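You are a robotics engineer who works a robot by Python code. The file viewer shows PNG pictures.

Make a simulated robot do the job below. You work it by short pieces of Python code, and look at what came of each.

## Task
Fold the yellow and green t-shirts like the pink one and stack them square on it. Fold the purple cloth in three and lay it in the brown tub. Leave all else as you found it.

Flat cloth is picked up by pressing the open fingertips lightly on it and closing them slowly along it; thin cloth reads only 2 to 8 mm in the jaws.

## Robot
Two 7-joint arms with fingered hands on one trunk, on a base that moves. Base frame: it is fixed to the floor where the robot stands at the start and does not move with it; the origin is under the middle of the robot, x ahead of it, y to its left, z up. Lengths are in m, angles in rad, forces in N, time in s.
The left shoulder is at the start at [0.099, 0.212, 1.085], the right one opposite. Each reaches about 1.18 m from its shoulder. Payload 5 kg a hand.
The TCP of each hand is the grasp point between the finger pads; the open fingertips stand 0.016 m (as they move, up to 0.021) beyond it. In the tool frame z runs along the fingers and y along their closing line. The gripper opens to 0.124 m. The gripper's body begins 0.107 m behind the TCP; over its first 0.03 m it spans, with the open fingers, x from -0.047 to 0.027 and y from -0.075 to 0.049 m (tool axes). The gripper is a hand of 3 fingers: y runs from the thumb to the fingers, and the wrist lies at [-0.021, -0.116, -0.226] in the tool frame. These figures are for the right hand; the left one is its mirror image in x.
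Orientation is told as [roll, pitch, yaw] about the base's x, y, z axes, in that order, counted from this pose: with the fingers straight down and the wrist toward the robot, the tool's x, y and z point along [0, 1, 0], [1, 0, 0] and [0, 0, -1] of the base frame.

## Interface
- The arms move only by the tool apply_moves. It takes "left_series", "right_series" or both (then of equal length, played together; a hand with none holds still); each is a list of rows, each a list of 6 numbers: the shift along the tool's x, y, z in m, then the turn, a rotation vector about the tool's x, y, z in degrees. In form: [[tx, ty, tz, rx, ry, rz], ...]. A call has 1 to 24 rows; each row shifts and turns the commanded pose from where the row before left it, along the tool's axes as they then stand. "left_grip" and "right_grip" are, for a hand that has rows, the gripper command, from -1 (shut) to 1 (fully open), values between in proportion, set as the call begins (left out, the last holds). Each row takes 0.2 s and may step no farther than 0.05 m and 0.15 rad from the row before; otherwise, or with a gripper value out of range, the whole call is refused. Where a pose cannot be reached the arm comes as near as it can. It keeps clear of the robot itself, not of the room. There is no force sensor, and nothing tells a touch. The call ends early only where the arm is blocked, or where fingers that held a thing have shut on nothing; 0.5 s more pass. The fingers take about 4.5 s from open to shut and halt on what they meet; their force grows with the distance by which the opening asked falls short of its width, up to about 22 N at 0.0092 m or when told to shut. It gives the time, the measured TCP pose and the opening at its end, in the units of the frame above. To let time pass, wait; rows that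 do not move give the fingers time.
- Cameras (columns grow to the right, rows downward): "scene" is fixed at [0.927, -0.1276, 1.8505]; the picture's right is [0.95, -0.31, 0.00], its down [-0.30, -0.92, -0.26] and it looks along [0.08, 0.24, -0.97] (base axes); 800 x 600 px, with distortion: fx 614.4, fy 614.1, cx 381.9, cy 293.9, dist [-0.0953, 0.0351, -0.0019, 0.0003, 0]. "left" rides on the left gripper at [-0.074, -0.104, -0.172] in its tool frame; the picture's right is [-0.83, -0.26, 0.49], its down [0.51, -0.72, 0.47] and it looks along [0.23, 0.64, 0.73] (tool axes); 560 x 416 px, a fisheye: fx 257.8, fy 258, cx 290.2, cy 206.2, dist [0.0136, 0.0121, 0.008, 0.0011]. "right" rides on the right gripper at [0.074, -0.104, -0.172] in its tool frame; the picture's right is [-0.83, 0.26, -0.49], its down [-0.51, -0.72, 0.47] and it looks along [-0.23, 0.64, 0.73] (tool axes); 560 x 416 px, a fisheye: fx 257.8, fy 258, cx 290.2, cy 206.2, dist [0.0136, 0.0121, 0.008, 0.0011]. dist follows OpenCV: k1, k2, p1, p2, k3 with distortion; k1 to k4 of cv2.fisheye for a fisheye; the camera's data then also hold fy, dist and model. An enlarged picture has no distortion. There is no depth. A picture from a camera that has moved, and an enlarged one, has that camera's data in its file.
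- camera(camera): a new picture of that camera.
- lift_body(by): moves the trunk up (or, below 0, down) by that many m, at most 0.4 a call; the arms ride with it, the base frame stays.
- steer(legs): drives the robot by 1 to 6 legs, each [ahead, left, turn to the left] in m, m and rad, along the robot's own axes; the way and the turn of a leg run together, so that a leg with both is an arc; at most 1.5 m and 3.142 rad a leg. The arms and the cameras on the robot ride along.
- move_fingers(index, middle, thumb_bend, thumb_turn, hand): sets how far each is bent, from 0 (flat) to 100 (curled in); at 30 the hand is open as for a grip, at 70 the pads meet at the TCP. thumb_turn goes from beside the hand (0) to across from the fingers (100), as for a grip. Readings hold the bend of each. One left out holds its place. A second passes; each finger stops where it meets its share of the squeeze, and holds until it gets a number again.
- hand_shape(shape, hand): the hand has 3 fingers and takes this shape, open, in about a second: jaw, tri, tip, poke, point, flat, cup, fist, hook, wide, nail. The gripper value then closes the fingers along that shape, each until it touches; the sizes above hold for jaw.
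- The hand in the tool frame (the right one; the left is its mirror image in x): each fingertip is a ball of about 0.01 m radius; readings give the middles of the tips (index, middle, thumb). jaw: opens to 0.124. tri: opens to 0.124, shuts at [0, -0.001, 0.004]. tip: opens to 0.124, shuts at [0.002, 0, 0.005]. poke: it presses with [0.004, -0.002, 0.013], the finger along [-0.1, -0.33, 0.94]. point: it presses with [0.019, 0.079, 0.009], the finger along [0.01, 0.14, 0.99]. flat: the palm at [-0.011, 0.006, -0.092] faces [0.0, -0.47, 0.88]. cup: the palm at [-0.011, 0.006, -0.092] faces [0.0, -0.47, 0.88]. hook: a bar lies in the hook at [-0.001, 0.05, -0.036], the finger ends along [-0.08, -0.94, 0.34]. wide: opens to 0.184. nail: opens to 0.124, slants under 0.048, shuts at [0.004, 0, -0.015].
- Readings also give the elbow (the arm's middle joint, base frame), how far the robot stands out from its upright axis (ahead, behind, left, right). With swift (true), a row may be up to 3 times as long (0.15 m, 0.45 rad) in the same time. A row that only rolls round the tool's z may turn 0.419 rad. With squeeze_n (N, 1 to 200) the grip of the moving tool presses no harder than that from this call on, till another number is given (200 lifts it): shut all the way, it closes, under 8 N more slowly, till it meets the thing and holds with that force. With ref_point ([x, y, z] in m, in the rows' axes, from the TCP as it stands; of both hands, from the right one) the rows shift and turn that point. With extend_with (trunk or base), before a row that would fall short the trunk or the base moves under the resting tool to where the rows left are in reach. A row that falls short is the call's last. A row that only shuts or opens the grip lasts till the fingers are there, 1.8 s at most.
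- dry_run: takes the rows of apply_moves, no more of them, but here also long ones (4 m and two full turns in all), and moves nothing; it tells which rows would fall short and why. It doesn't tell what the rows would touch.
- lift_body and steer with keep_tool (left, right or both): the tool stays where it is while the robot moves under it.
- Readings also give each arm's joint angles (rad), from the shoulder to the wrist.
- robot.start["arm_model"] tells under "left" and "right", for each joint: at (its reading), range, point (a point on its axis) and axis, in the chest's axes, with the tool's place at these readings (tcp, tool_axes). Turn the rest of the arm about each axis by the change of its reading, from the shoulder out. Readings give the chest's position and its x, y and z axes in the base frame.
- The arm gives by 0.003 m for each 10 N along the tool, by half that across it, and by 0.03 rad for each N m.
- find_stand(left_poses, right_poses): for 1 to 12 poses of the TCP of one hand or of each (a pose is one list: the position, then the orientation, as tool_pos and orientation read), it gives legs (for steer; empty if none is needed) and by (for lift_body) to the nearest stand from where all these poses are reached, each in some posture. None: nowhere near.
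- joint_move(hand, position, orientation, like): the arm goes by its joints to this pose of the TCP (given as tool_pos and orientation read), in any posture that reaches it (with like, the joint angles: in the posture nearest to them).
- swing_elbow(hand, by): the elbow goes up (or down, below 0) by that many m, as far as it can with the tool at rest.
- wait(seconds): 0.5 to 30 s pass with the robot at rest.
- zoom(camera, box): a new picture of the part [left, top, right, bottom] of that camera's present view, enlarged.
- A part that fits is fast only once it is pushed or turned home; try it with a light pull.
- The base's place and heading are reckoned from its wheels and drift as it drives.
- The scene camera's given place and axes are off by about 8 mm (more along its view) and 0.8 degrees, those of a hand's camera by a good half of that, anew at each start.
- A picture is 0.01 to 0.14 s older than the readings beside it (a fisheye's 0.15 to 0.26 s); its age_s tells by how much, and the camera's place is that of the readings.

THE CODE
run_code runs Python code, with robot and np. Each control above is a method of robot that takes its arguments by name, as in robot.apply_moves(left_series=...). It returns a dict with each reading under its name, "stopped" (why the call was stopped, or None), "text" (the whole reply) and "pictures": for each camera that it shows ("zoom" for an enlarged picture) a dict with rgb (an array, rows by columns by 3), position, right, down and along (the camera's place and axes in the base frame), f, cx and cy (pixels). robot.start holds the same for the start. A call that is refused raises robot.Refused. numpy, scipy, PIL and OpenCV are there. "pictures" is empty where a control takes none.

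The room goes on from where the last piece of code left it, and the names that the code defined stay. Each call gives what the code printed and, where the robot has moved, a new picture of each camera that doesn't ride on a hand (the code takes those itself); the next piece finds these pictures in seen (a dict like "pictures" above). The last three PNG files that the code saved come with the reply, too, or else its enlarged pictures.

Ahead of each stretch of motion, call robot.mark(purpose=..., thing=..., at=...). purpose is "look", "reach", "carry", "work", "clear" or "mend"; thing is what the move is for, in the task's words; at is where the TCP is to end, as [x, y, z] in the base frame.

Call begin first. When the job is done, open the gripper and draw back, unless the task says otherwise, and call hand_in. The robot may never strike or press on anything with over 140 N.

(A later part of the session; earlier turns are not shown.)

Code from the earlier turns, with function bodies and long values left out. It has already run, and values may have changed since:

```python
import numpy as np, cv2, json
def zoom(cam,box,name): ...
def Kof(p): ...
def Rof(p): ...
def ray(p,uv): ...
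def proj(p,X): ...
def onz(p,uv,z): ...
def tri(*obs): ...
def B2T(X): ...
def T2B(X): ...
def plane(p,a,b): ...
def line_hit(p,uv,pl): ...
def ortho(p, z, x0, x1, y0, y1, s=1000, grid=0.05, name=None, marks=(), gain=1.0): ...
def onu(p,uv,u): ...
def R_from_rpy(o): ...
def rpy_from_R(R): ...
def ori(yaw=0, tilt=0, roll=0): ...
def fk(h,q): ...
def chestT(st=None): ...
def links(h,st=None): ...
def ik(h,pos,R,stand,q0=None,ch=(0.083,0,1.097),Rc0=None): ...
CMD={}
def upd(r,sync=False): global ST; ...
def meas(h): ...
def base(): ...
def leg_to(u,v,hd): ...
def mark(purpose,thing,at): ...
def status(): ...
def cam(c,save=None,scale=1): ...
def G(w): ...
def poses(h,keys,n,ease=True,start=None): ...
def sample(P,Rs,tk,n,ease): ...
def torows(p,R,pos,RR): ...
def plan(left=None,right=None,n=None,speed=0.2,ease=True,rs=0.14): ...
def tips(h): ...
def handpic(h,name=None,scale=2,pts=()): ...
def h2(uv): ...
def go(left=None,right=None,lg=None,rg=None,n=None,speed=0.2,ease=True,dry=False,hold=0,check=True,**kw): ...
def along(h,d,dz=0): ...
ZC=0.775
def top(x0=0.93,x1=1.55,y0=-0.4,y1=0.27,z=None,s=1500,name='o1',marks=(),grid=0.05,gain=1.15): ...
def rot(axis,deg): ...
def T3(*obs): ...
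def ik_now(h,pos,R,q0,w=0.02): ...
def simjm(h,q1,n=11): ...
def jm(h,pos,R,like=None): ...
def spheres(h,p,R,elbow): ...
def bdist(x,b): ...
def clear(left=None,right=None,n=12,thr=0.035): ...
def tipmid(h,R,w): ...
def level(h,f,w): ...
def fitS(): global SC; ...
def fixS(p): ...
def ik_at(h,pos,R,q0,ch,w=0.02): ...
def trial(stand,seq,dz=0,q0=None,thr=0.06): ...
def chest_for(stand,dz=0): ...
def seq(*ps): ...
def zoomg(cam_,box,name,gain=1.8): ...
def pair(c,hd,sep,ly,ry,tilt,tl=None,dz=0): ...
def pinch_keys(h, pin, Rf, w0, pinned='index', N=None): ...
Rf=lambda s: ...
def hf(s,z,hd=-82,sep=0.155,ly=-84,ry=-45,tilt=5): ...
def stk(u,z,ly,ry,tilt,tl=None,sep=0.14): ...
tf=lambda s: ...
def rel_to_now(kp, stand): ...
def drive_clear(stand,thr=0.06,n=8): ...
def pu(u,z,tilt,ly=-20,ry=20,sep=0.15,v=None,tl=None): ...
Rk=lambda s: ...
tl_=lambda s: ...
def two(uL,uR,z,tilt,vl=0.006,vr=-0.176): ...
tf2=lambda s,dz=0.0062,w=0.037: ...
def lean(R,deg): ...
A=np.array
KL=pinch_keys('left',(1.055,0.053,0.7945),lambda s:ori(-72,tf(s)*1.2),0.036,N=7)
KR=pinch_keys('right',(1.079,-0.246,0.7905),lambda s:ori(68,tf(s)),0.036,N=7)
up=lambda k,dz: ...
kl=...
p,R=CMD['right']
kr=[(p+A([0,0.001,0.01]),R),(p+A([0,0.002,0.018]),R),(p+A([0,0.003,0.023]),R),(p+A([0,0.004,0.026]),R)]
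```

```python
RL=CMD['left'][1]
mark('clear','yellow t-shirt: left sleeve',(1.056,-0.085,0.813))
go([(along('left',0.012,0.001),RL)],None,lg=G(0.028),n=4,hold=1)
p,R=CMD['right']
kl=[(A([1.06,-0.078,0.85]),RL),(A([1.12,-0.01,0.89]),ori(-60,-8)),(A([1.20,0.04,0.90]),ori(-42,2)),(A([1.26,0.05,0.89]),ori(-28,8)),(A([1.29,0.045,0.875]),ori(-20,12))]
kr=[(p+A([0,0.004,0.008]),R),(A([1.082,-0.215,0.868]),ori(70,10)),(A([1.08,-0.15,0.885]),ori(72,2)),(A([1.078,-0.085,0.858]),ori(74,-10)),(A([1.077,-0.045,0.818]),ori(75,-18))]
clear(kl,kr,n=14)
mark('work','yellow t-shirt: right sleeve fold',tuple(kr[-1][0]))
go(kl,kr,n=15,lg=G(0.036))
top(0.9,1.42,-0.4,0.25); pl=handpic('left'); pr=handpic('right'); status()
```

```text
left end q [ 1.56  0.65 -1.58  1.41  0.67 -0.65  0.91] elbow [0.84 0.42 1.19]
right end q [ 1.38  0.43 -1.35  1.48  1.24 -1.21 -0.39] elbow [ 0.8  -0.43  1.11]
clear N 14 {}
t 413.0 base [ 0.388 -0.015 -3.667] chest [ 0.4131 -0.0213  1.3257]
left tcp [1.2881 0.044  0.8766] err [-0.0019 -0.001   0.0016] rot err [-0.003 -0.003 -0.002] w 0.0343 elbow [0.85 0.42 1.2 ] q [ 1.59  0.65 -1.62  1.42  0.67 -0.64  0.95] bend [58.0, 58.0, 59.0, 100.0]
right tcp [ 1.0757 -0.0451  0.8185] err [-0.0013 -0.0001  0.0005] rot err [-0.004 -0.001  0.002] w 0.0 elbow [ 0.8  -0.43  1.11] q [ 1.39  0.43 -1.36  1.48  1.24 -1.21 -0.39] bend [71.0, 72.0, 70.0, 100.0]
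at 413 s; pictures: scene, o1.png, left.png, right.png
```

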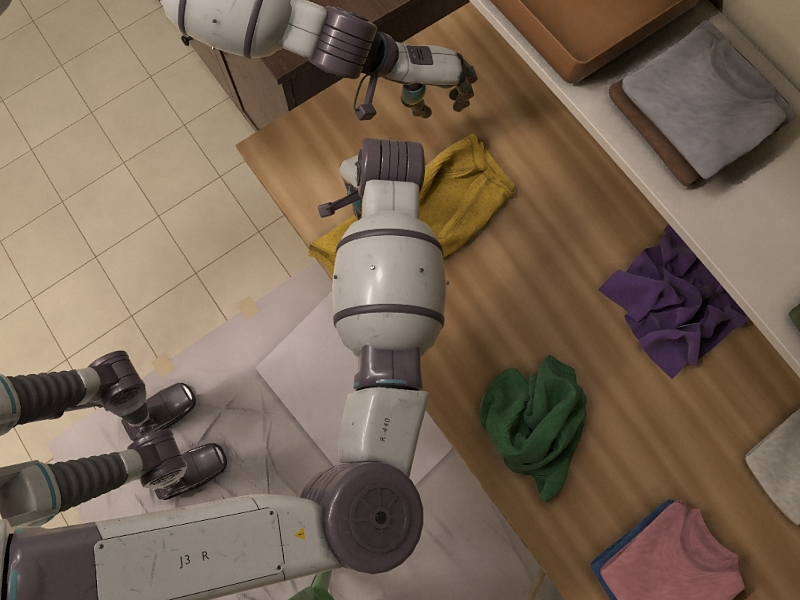

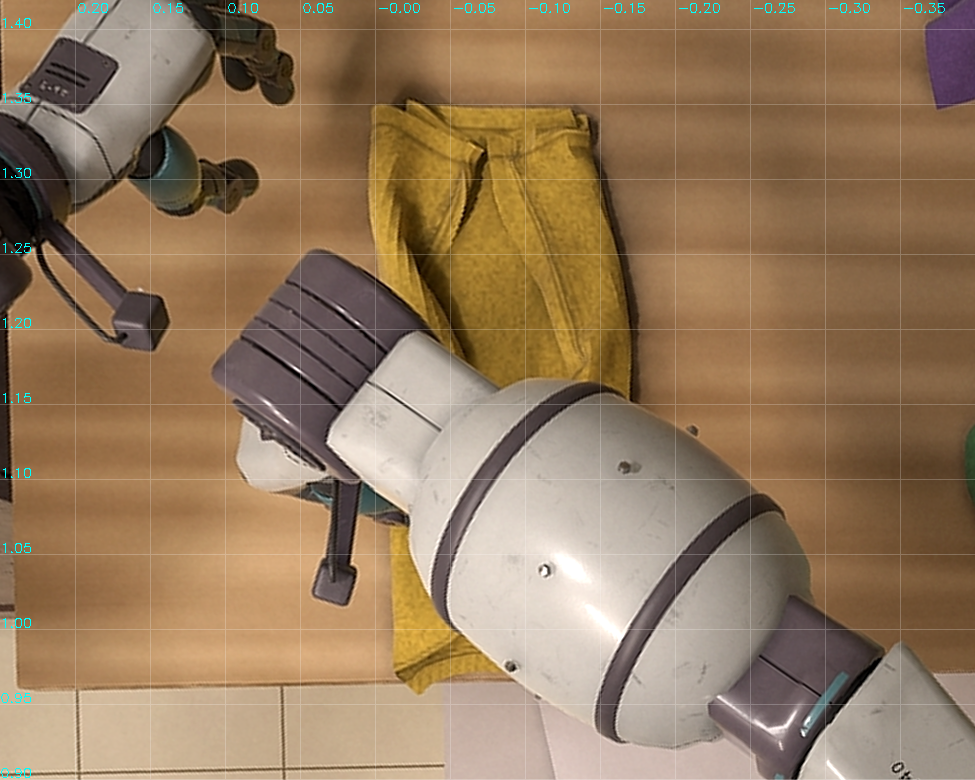

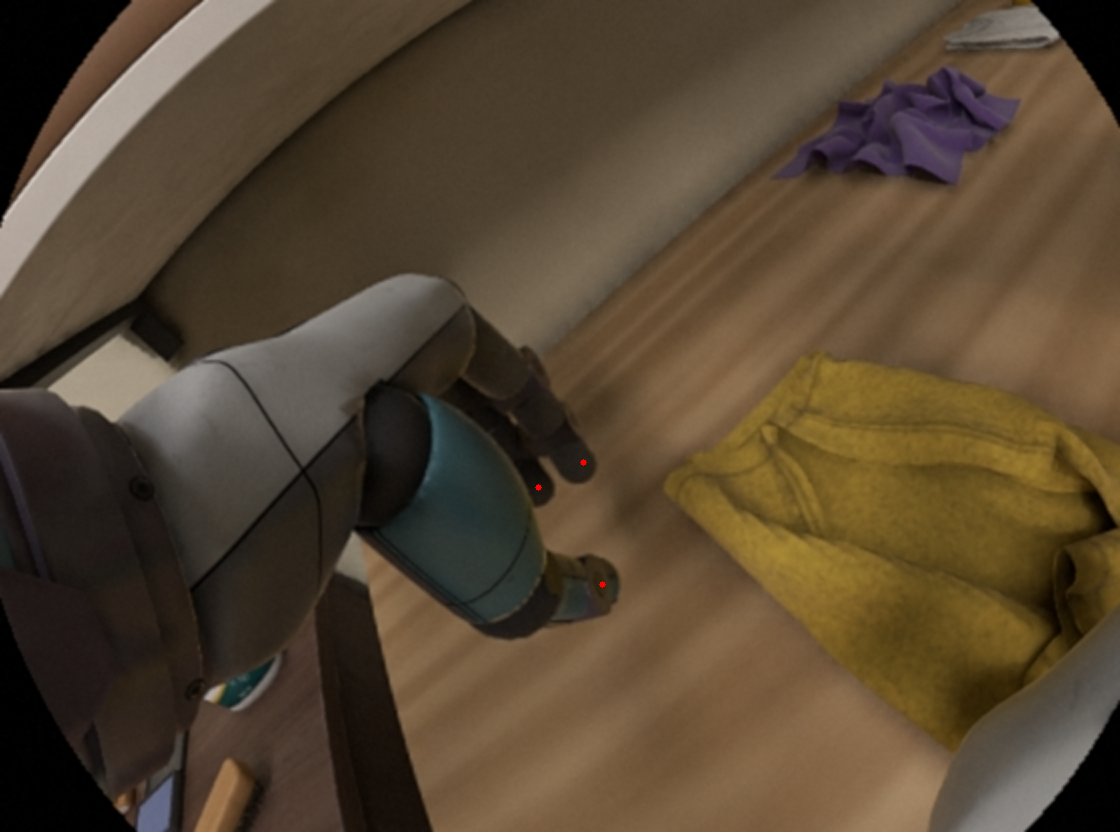

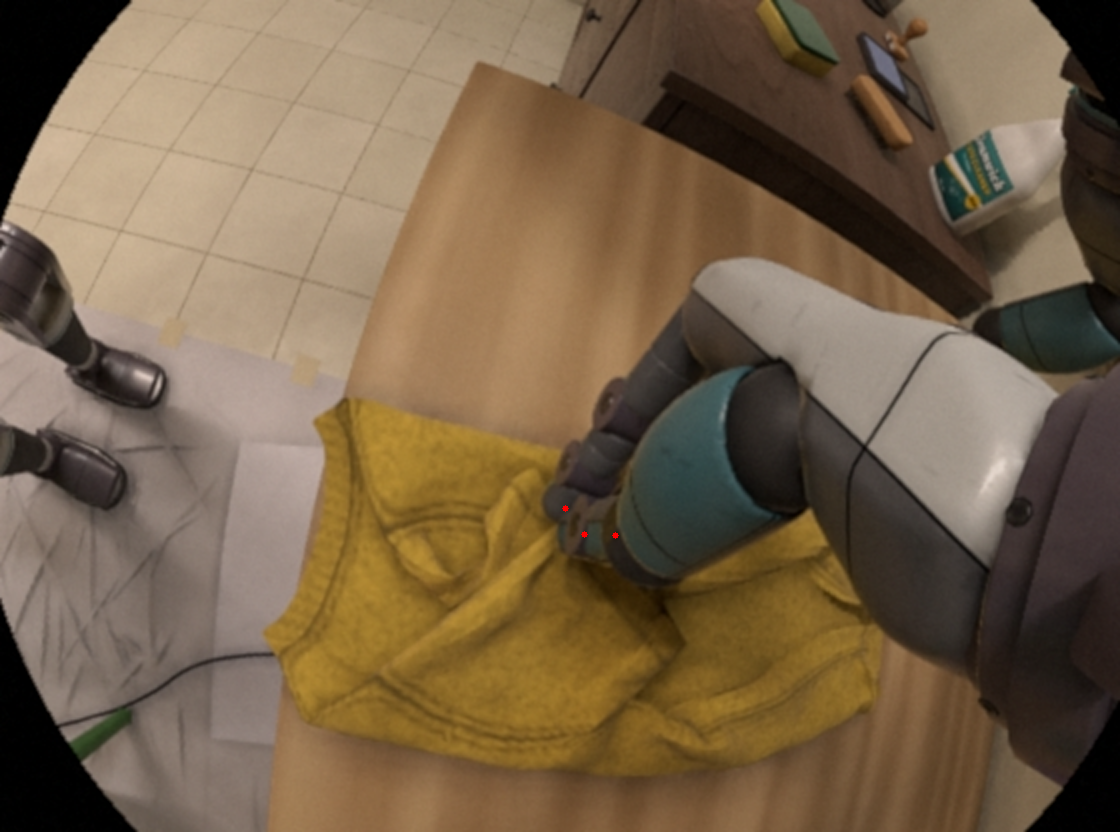

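```python
ortho(pr,0.787,0.93,1.4,-0.25,0.08,s=2000,name='o1',grid=0.02)
```

```text
at 413 s; pictures: o1.png
```

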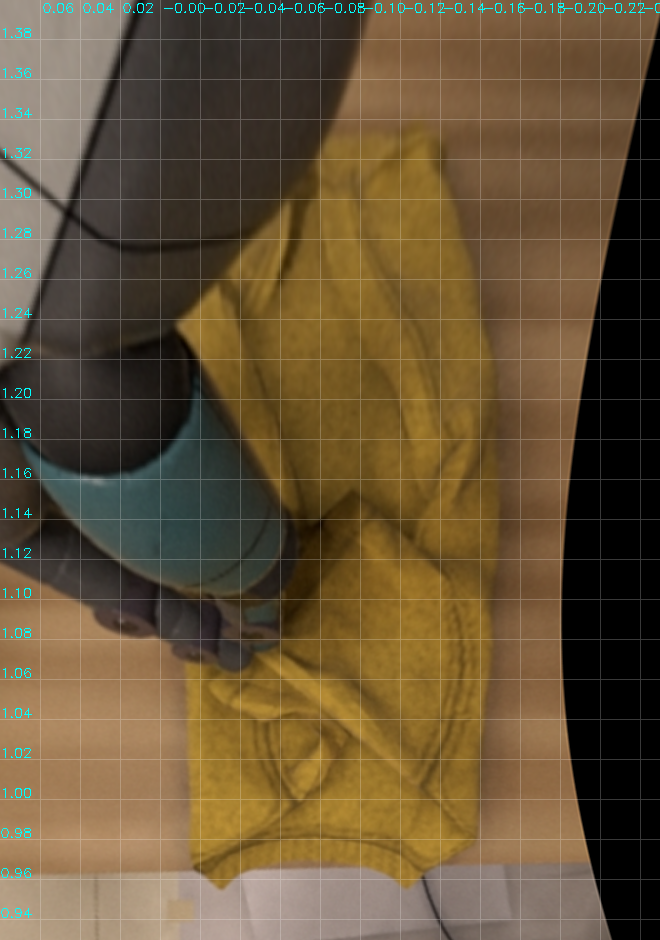

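```python
RR=CMD['right'][1]
mark('clear','yellow t-shirt: right sleeve',(1.08,-0.03,0.82))
go(None,[(along('right',0.016,0.001),RR)],rg=G(0.028),n=4,hold=1)
kr=[(A([1.085,-0.035,0.86]),RR),(A([1.14,-0.10,0.895]),ori(58,-8)),(A([1.22,-0.16,0.90]),ori(40,2)),(A([1.29,-0.185,0.875]),ori(22,12))]
clear(None,kr,n=12)
mark('reach','yellow t-shirt: hem corners',tuple(kr[-1][0]))
go(None,kr,n=12,rg=G(0.036))
top(0.9,1.42,-0.4,0.25); pl=handpic('left'); pr=handpic('right'); status()
```

```text
left end q [ 1.59  0.65 -1.62  1.43  0.67 -0.64  0.95] elbow [0.85 0.42 1.2 ]
right end q [ 1.29  0.55 -1.08  1.32  0.83 -0.74  0.28] elbow [ 0.76 -0.48  1.09]
clear N 12 {('LR', 'cam', 'w7'): (0.032, 0), ('LR', 'cam', 'palm'): (0.009, 1), ('LR', 'cam', 'knuckle'): (0.021, 3)}
t 417.3 base [ 0.388 -0.015 -3.667] chest [ 0.4139 -0.0207  1.3255]
left tcp [1.289  0.0449 0.8767] err [-0.001  -0.0001  0.0017] rot err [-0.003 -0.003 -0.002] w 0.0343 elbow [0.85 0.42 1.2 ] q [ 1.59  0.65 -1.62  1.42  0.67 -0.64  0.95] bend [58.0, 58.0, 59.0, 100.0]
right tcp [ 1.2894 -0.1854  0.8757] err [-0.0006 -0.0004  0.0007] rot err [0.004 0.002 0.   ] w 0.0341 elbow [ 0.76 -0.48  1.09] q [ 1.3   0.55 -1.1   1.32  0.84 -0.73  0.29] bend [58.0, 58.0, 59.0, 100.0]
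at 417 s; pictures: scene, o1.png, left.png, right.png
```

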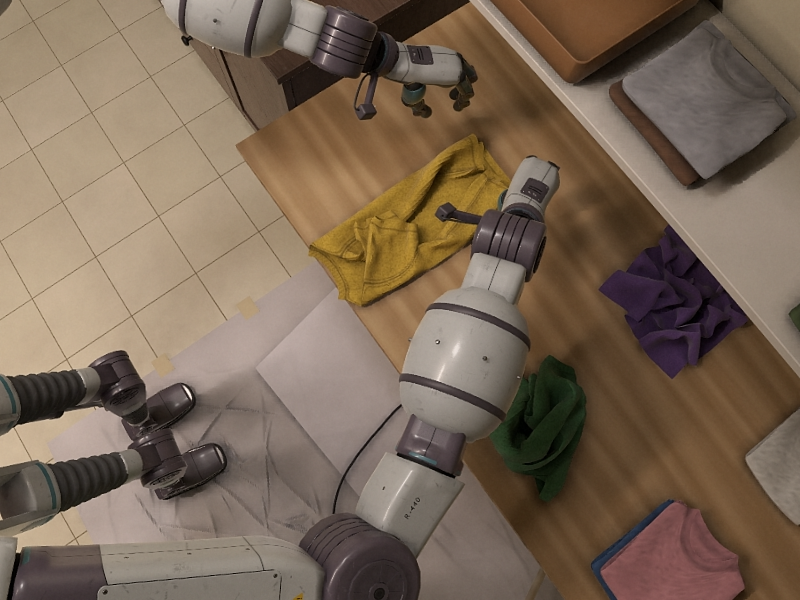

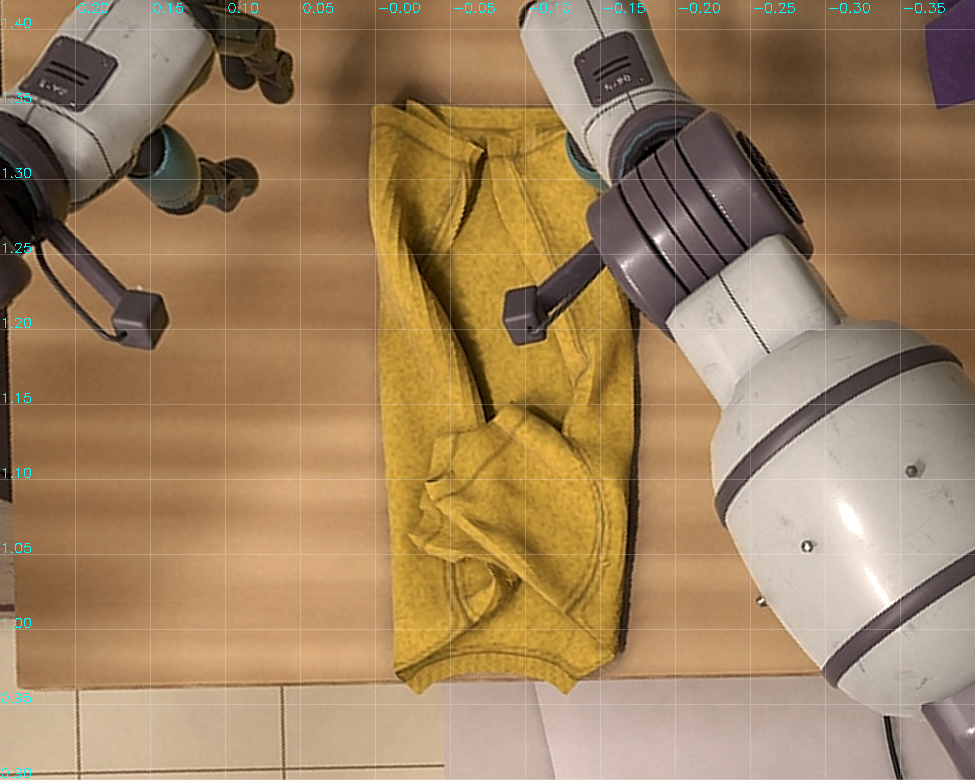

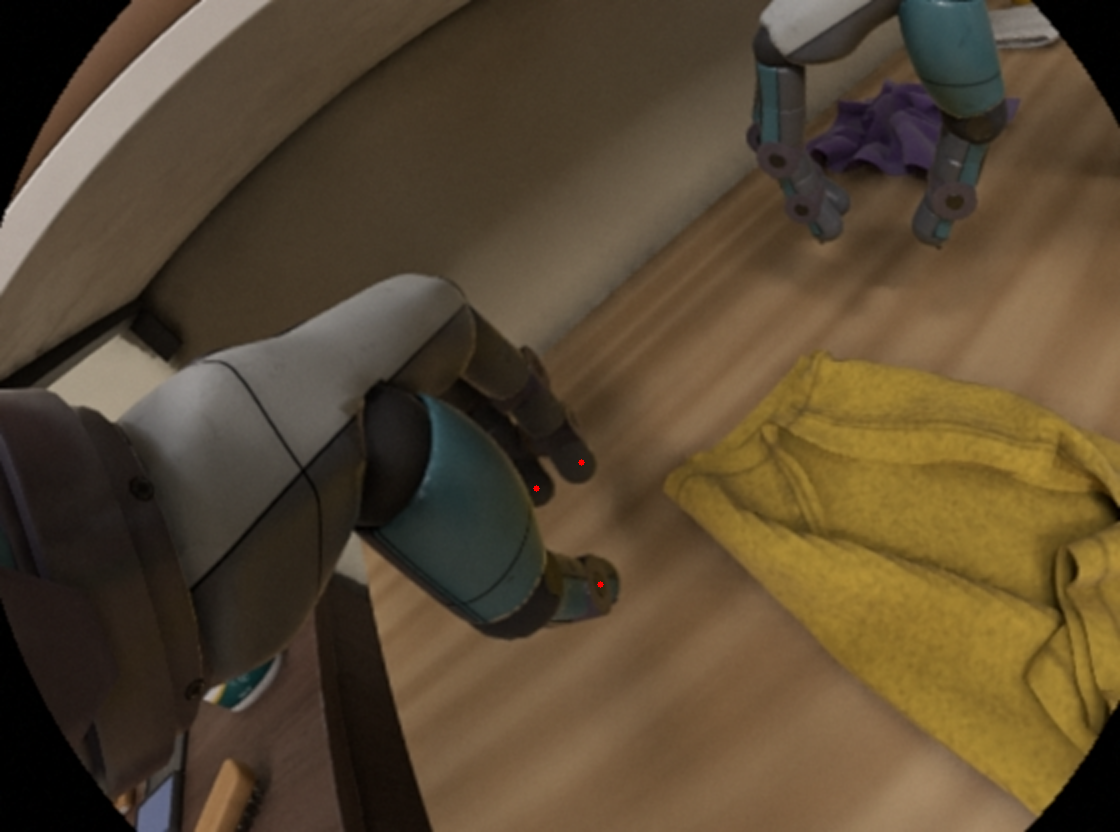

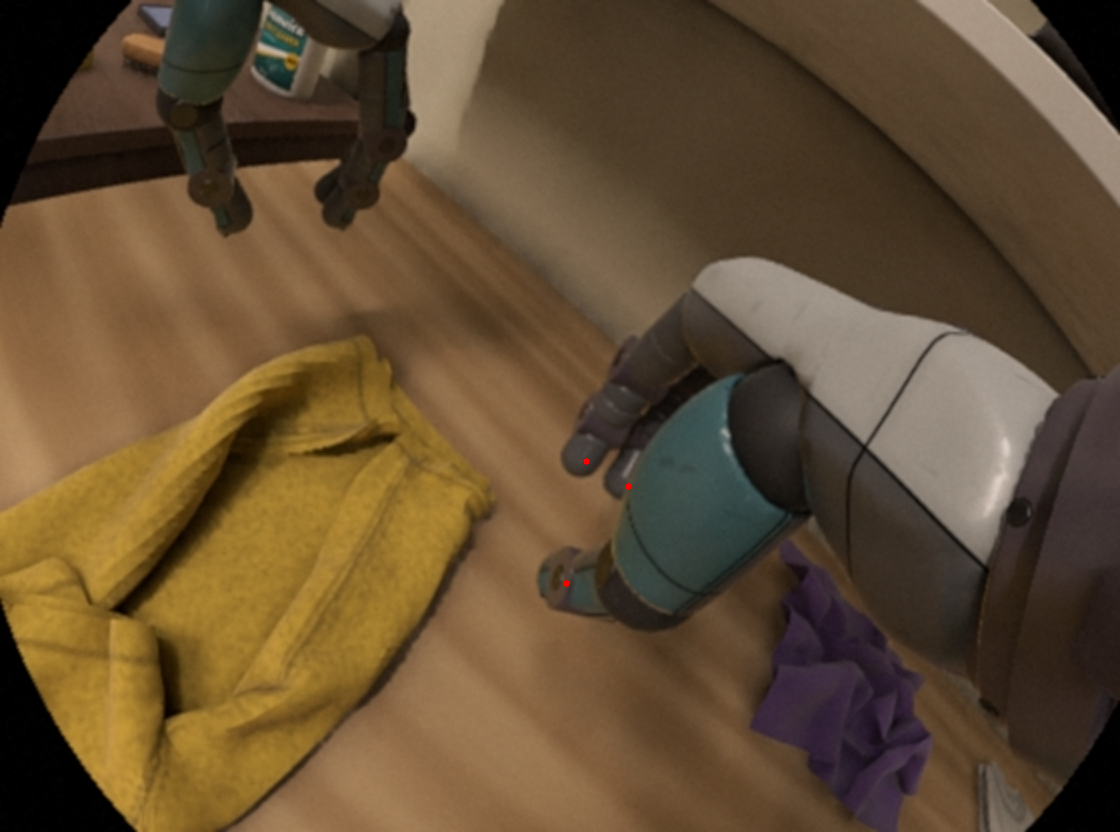

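```python
ortho(pl,0.787,1.2,1.4,-0.2,0.06,s=3000,name='o1',grid=0.02); ortho(pr,0.787,1.2,1.4,-0.2,0.06,s=3000,name='o2',grid=0.02)
zoomg('scene',[420,120,530,220],'o3',1.3)
print(ZC)
```

```text
0.775
at 417 s; pictures: o1.png, o2.png, o3.png
```

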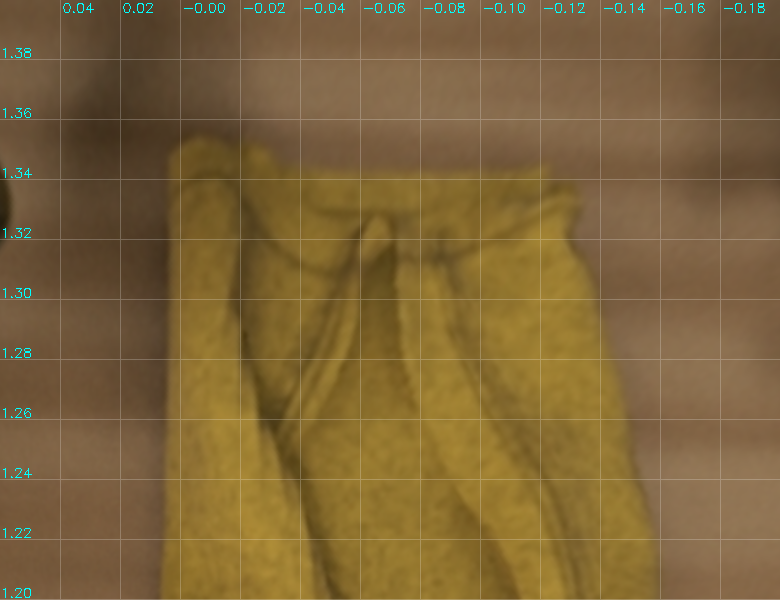

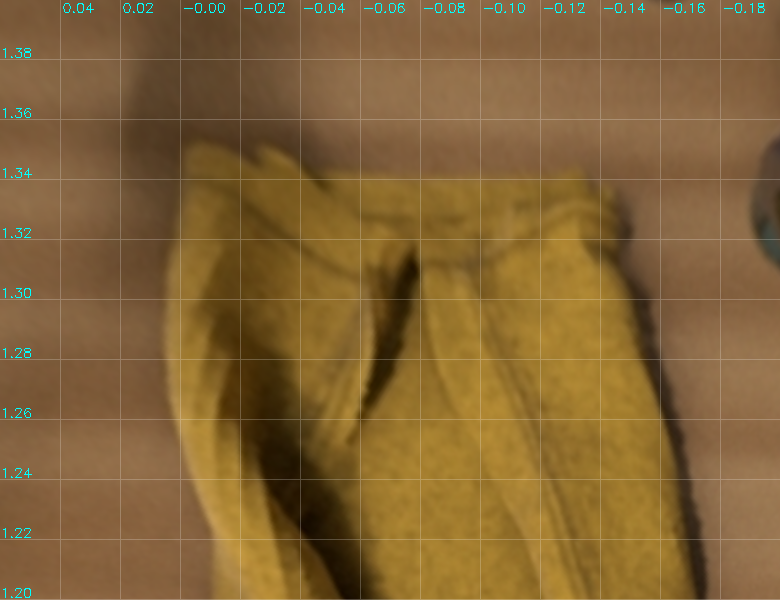

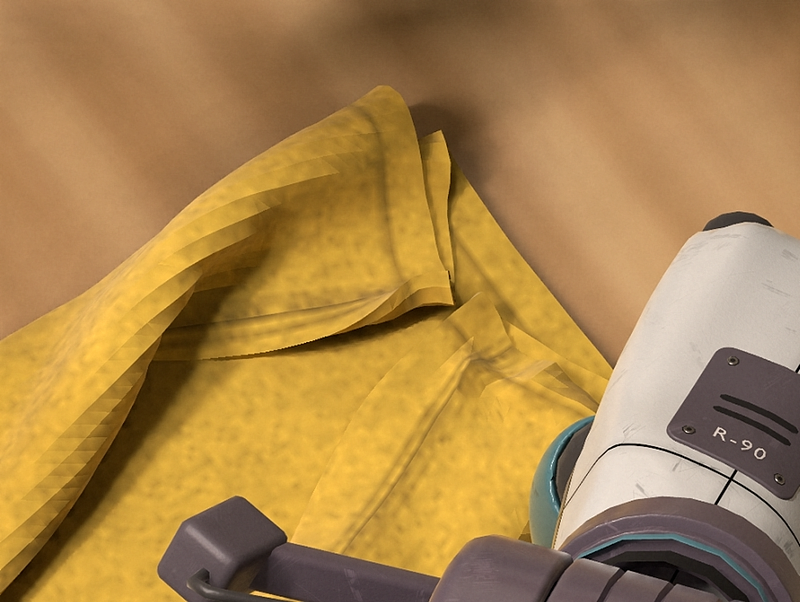

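```python
KL=pinch_keys('left',(1.308,-0.015,0.7965),lambda s:ori(-22,tf2(s),-9),0.037,pinned='thumb',N=7)
KR=pinch_keys('right',(1.304,-0.133,0.7965),lambda s:ori(22,tf2(s),9),0.037,pinned='thumb',N=7)
def tip3(h,k,w):
    sx=1 if h=='right' else -1
    return np.array([k[0]+k[1]@A([0.009*sx,w/2+0.010,0.0048]),k[0]+k[1]@A([-0.016*sx,w/2+0.010,0.005]),k[0]+k[1]@A([0,-w/2-0.010,0.0036])]).round(4)
for K,h in((KL,'left'),(KR,'right')):
    for k,w in((K[0],0.037),(K[-1],0)): print(h,tip3(h,k,w).tolist())
clear([up(KL[0],0.03),KL[0],KL[-1]],[up(KR[0],0.03),KR[0],KR[-1]],n=12,thr=0.05)
go([up(KL[0],0.03),KL[0],KL[-1]],[up(KR[0],0.03),KR[0],KR[-1]],n=12,dry=True)
```

```text
left [[1.3572, -0.0447, 0.7905], [1.366, -0.0216, 0.7864], [1.308, -0.015, 0.7965]]
left [[1.3223, -0.0306, 0.7905], [1.3304, -0.0072, 0.7866], [1.308, -0.015, 0.7965]]
right [[1.3532, -0.1033, 0.7905], [1.362, -0.1264, 0.7864], [1.304, -0.133, 0.7965]]
right [[1.3183, -0.1174, 0.7905], [1.3264, -0.1408, 0.7866], [1.304, -0.133, 0.7965]]
left end q [ 1.57  0.15 -1.51  0.51  1.53 -0.96  0.07] elbow [0.9  0.2  1.17]
right end q [ 1.53  0.02 -1.08  0.28  1.23 -1.05 -0.22] elbow [ 0.87 -0.24  1.16]
clear N 12 {('left', 'wrist', 'shelf'): (0.003, 11), ('left', 'wrist', 'tub'): (0.024, 11), ('right', 'wrist', 'shelf'): (0.006, 11), ('right', 'wrist', 'tub'): (0.038, 11), ('right', 'wrist', 'shelfstack'): (0.043, 11), ('LR', 'knuckle', 'knuckle'): (0.037, 8), ('LR', 'cam', 'cam'): (0.014, 11)}
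N 12 ['every row is in reach']
at 417 s; pictures: scene
```

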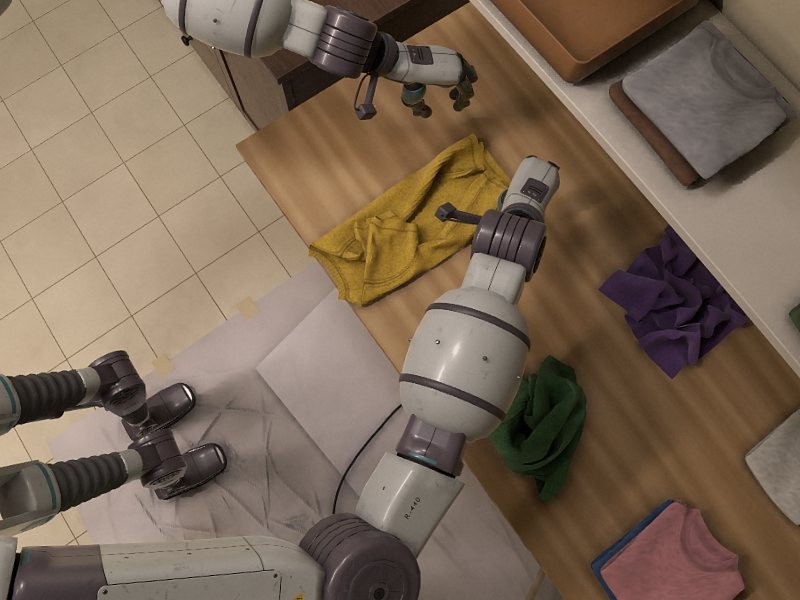

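```python
def pinch2(h,pinf,Rf,w0,pinned,N=7):
    ks=[]
    for i in range(N+1):
        s=i/N; R=Rf(s); ti,tt=tipmid(h,R,w0*(1-s)); ks.append((np.array(pinf(s))-(ti if pinned=='index' else tt),R))
    return ks
KL=pinch2('left',lambda s:(1.308,-0.015,0.7965-0.003*s),lambda s:ori(-22,-6-2*s,-10),0.037,'thumb')
KR=pinch2('right',lambda s:(1.304,-0.133,0.7965-0.003*s),lambda s:ori(22,-6-2*s,10),0.037,'thumb')
for K,h in((KL,'left'),(KR,'right')):
    for k,w in((K[0],0.037),(K[3],0.037*4/7),(K[-1],0)): print(h,tip3(h,k,w).tolist())
clear([up(KL[0],0.025),KL[0],KL[-1]],[up(KR[0],0.025),KR[0],KR[-1]],n=12,thr=0.05)
```

```text
left [[1.3572, -0.0447, 0.7909], [1.366, -0.0217, 0.7864], [1.308, -0.015, 0.7965]]
left [[1.3425, -0.0387, 0.7907], [1.3512, -0.0157, 0.7862], [1.308, -0.015, 0.7952]]
left [[1.323, -0.0309, 0.7911], [1.3316, -0.0078, 0.7866], [1.308, -0.015, 0.7935]]
right [[1.3532, -0.1033, 0.7909], [1.362, -0.1263, 0.7864], [1.304, -0.133, 0.7965]]
right [[1.3385, -0.1093, 0.7907], [1.3472, -0.1323, 0.7862], [1.304, -0.133, 0.7952]]
right [[1.319, -0.1171, 0.7911], [1.3276, -0.1402, 0.7866], [1.304, -0.133, 0.7935]]
left end q [ 1.55  0.31 -1.55  0.81  1.44 -0.75  0.24] elbow [0.89 0.27 1.16]
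right end q [ 1.41  0.22 -1.09  0.7   1.19 -0.93 -0.05] elbow [ 0.84 -0.33  1.11]
clear N 12 {('left', 'wrist', 'shelf'): (0.019, 7), ('left', 'wrist', 'tub'): (0.036, 7), ('right', 'wrist', 'shelf'): (0.023, 7), ('LR', 'cam', 'cam'): (0.037, 6), ('LR', 'knuckle', 'knuckle'): (0.043, 9)}
at 417 s; pictures: none, as the robot has not moved
```

```python
mark('reach','yellow t-shirt: hem corners',tuple(KR[0][0]))
kl=[(KL[0][0]+A([-0.006,0.008,0.03]),ori(-22,2,-8)),KL[0]]; kr=[(KR[0][0]+A([-0.006,-0.008,0.03]),ori(22,2,8)),KR[0]]
clear(kl,kr,n=8)
go(kl,kr,n=8,lg=G(0.039),rg=G(0.039))
pl=handpic('left'); pr=handpic('right'); status(); print(tips('left'),tips('right'))
```

```text
left end q [ 1.55  0.28 -1.54  0.74  1.47 -0.72  0.19] elbow [0.89 0.26 1.16]
right end q [ 1.42  0.18 -1.08  0.62  1.22 -0.88 -0.11] elbow [ 0.85 -0.31  1.12]
clear N 8 {('left', 'wrist', 'shelf'): (0.034, 7)}
t 419.3 base [ 0.388 -0.015 -3.667] chest [ 0.4129 -0.021   1.3258]
left tcp [ 1.334  -0.0259  0.7997] err [-0.0008 -0.0007  0.0027] rot err [-0.003 -0.003 -0.003] w 0.0374 elbow [0.9  0.26 1.17] q [ 1.57  0.28 -1.6   0.75  1.51 -0.7   0.19] bend [57.0, 58.0, 58.0, 100.0]
right tcp [ 1.3296 -0.1224  0.7992] err [-0.0013  0.0004  0.0022] rot err [ 0.    -0.002  0.006] w 0.0376 elbow [ 0.85 -0.32  1.12] q [ 1.43  0.18 -1.08  0.62  1.23 -0.88 -0.12] bend [57.0, 58.0, 58.0, 100.0]
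[[ 1.357  -0.0454  0.7934]
 [ 1.3648 -0.024   0.7891]
 [ 1.3051 -0.0146  0.7988]] [[ 1.3518 -0.1036  0.7927]
 [ 1.361  -0.1242  0.79  ]
 [ 1.3015 -0.1336  0.7985]]
at 419 s; pictures: scene, left.png, right.png
```

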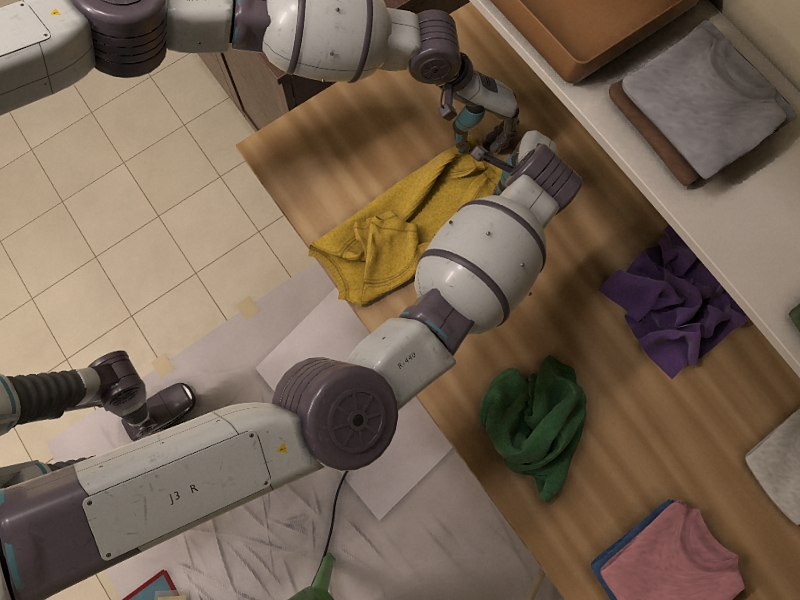

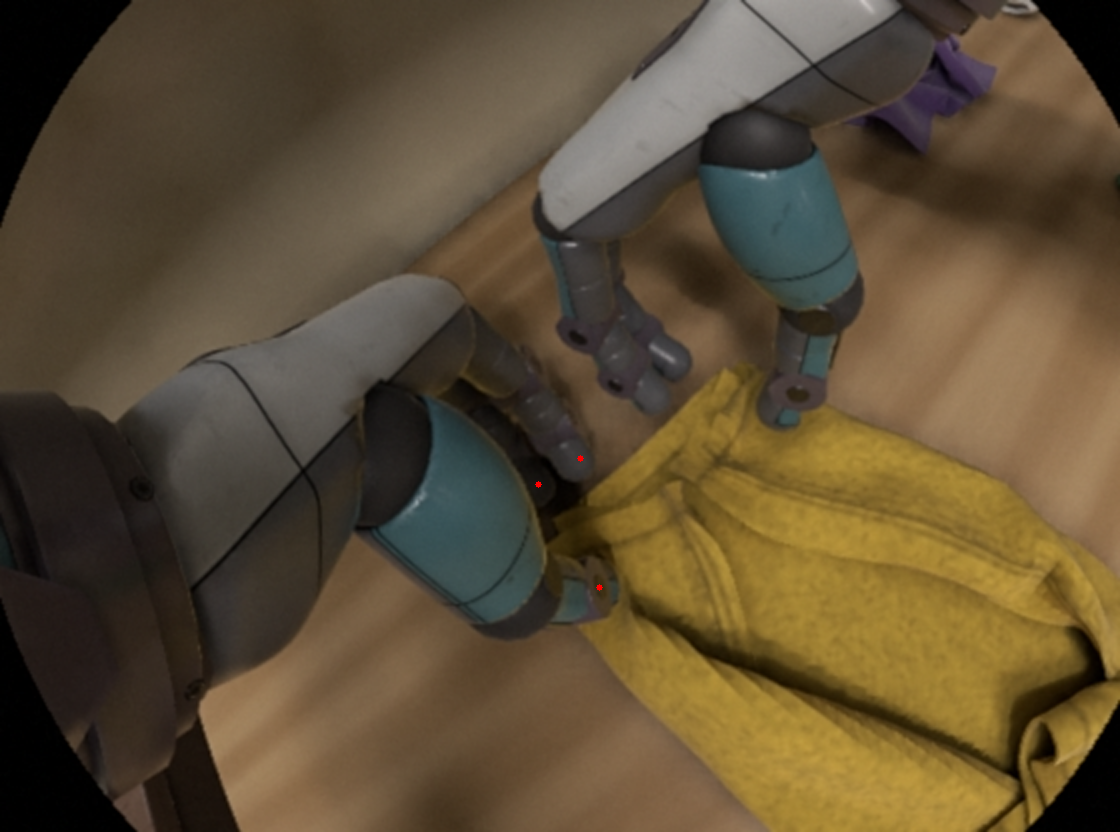

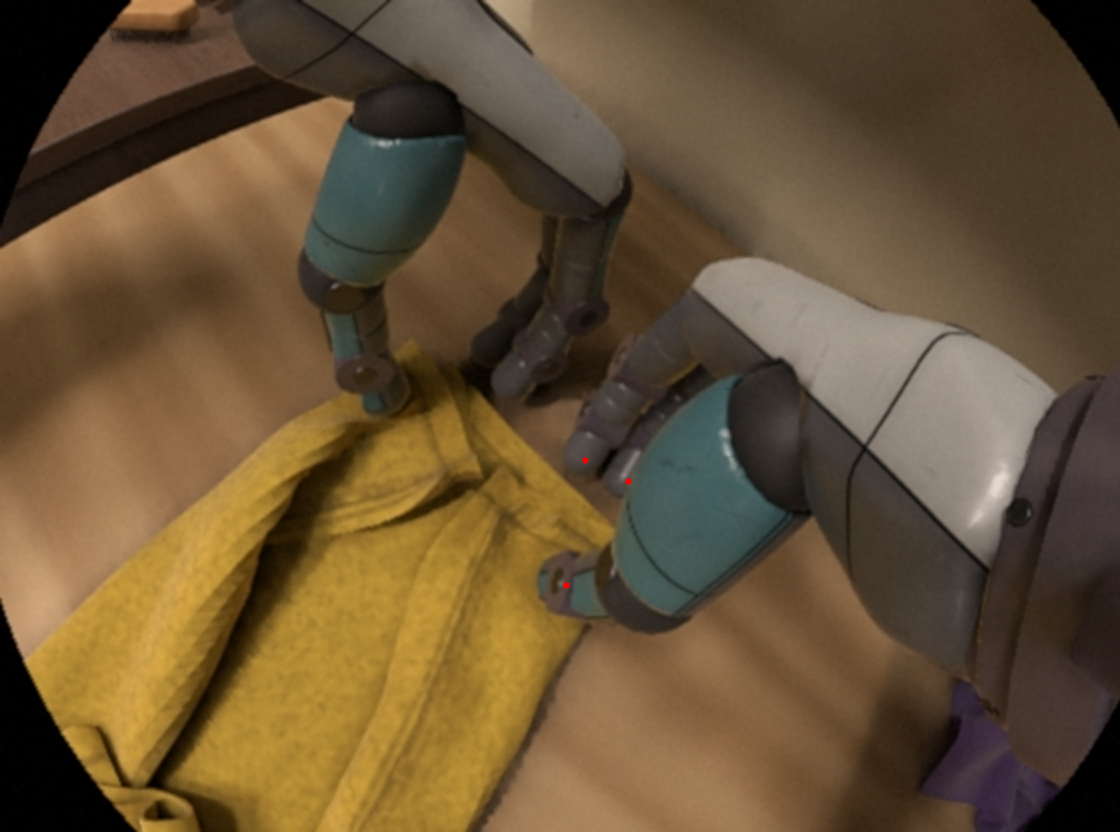

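```python
KL=pinch2('left',lambda s:(1.308,-0.015,0.7945-0.002*s),lambda s:ori(-22,-6-2*s,-8),0.037,'thumb')
KR=pinch2('right',lambda s:(1.304,-0.133,0.7945-0.002*s),lambda s:ori(22,-6-2*s,8),0.037,'thumb')
go(KL[1:],KR[1:],lg=-1,rg=-1,n=7,ease=False,hold=3)
status()
pL0=CMD['left'][0].copy(); pR0=CMD['right'][0].copy()
mark('work','yellow t-shirt: fold hem up to the shoulders',(0.995,-0.14,0.825))
go([(pL0+A([-0.012,0,0.04]),ori(-22,0,-8))],[(pR0+A([-0.012,0,0.04]),ori(22,0,8))],n=4)
pl=handpic('left'); pr=handpic('right'); status()
```

```text
t 421.9 base [ 0.388 -0.015 -3.667] chest [ 0.4131 -0.0208  1.3256]
left tcp [ 1.3169 -0.0182  0.7967] err [-0.0009  0.0003  0.0021] rot err [-0.003 -0.005  0.001] w 0.0 elbow [0.9  0.27 1.17] q [ 1.58  0.32 -1.63  0.83  1.45 -0.73  0.29] bend [71.0, 71.0, 70.0, 100.0]
right tcp [ 1.3126 -0.1294  0.7965] err [-0.0013  0.0002  0.0019] rot err [ 0.002 -0.005  0.004] w 0.0 elbow [ 0.84 -0.34  1.11] q [ 1.41  0.23 -1.12  0.74  1.17 -0.92 -0.03] bend [68.0, 72.0, 70.0, 100.0]
t 423.2 base [ 0.388 -0.015 -3.667] chest [ 0.4131 -0.0209  1.3261]
left tcp [ 1.305  -0.0184  0.8364] err [-0.0008 -0.      0.0018] rot err [-0.001 -0.001  0.003] w 0.0 elbow [0.89 0.33 1.2 ] q [ 1.63  0.44 -1.7   1.1   1.26 -0.61  0.55] bend [71.0, 71.0, 70.0, 100.0]
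right tcp [ 1.2995 -0.1301  0.8357] err [-0.0023 -0.0006  0.0011] rot err [-0.002 -0.001  0.001] w 0.0 elbow [ 0.81 -0.4   1.1 ] q [ 1.37  0.37 -1.13  1.03  1.09 -0.85  0.14] bend [68.0, 72.0, 70.0, 100.0]
at 423 s; pictures: scene, left.png, right.png
```

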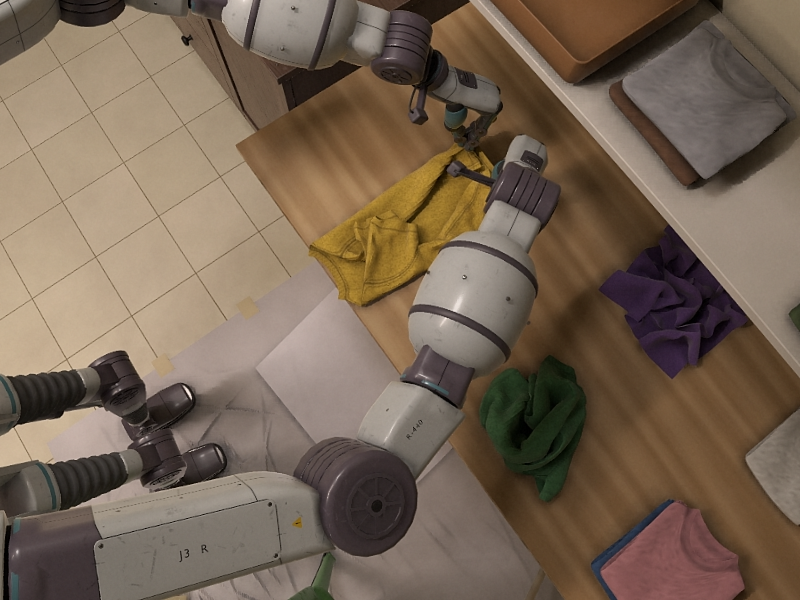

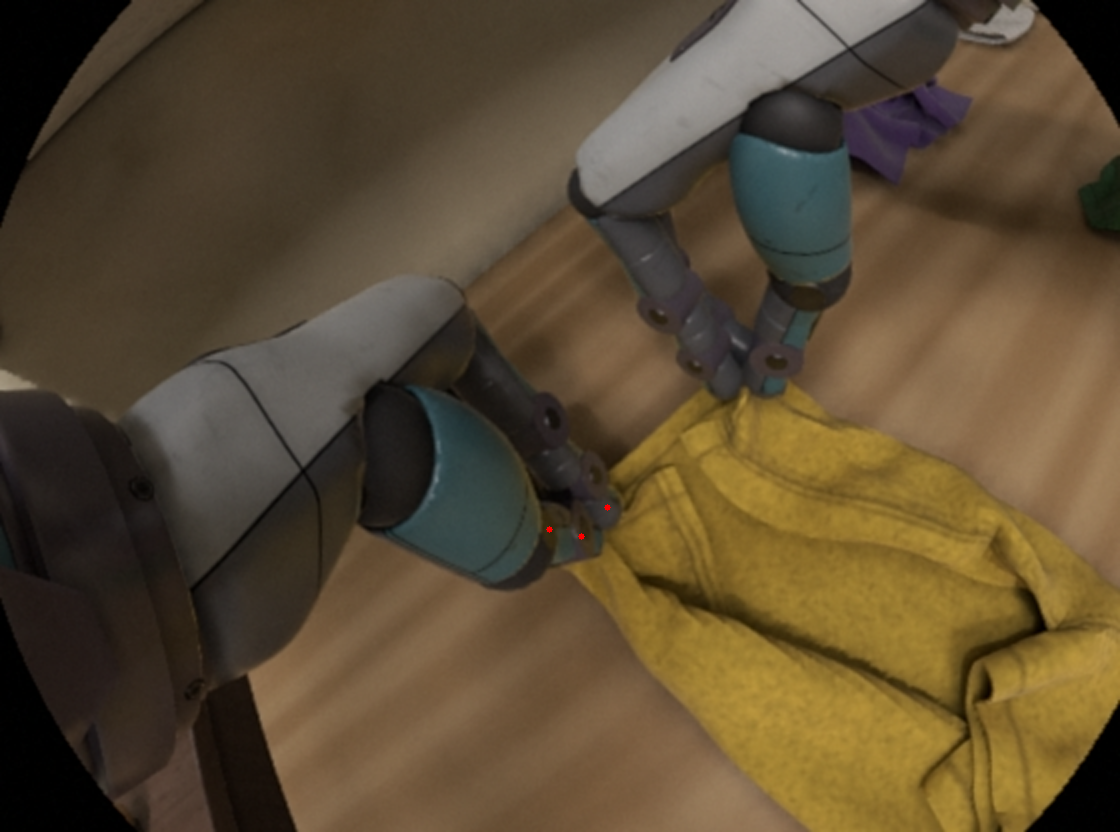

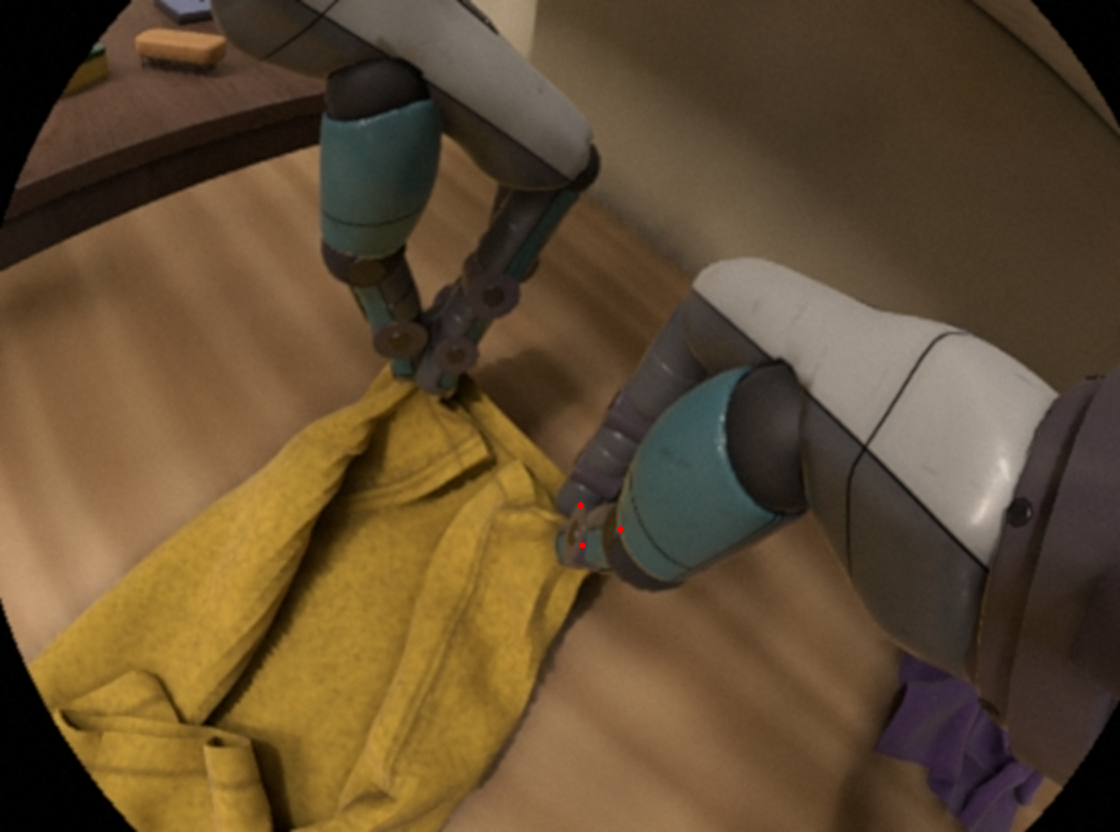

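```python
for z in (0.782,0.80,0.815,0.83):
    print(z,[B2T(onz(pl,h2(uv),z)).round(3).tolist() for uv in [(620,462),(655,428),(695,395)]],[B2T(onz(pr,h2(uv),z)).round(3).tolist() for uv in [(480,390),(520,432),(555,468)]])
print(T3((pl,h2((665,470))),(pr,h2((490,455)))))
zoomg('left',[270,160,420,290],'o1',1.3); zoomg('right',[170,160,320,300],'o2',1.3)
```

```text
0.782 [[[1.346, -0.056, 0.782]], [[1.346, -0.083, 0.782]], [[1.343, -0.113, 0.782]]] [[[1.344, -0.038, 0.782]], [[1.342, -0.072, 0.782]], [[1.341, -0.1, 0.782]]]
0.8 [[[1.334, -0.054, 0.8]], [[1.334, -0.079, 0.8]], [[1.332, -0.106, 0.8]]] [[[1.332, -0.045, 0.8]], [[1.33, -0.076, 0.8]], [[1.329, -0.102, 0.8]]]
0.815 [[[1.324, -0.052, 0.815]], [[1.324, -0.075, 0.815]], [[1.322, -0.101, 0.815]]] [[[1.321, -0.051, 0.815]], [[1.32, -0.079, 0.815]], [[1.319, -0.103, 0.815]]]
0.83 [[[1.314, -0.05, 0.83]], [[1.314, -0.071, 0.83]], [[1.312, -0.095, 0.83]]] [[[1.311, -0.056, 0.83]], [[1.31, -0.083, 0.83]], [[1.309, -0.105, 0.83]]]
(array([ 1.324 , -0.0699,  0.7759]), [0.0017, 0.0017])
at 423 s; pictures: o1.png, o2.png
```

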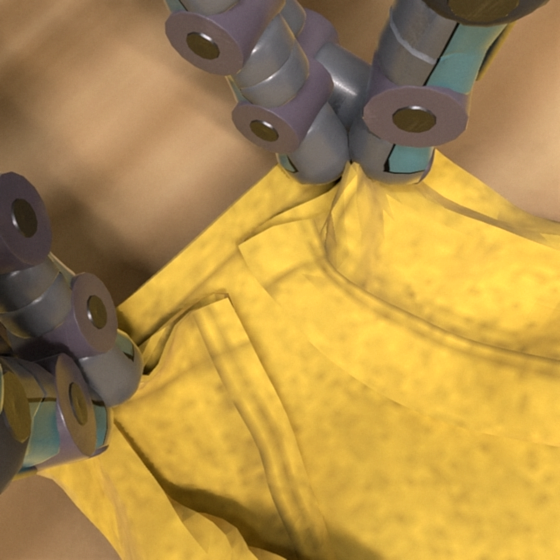

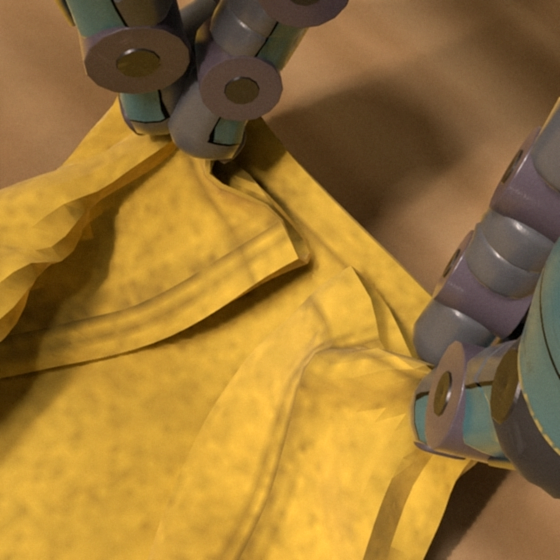

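```python
ps=zoomg('scene',[430,120,520,200],'o1',1.3)
top(1.2,1.42,-0.22,0.08,s=3000,name='o2',grid=0.02)
```

```text
at 423 s; pictures: o1.png, o2.png
```

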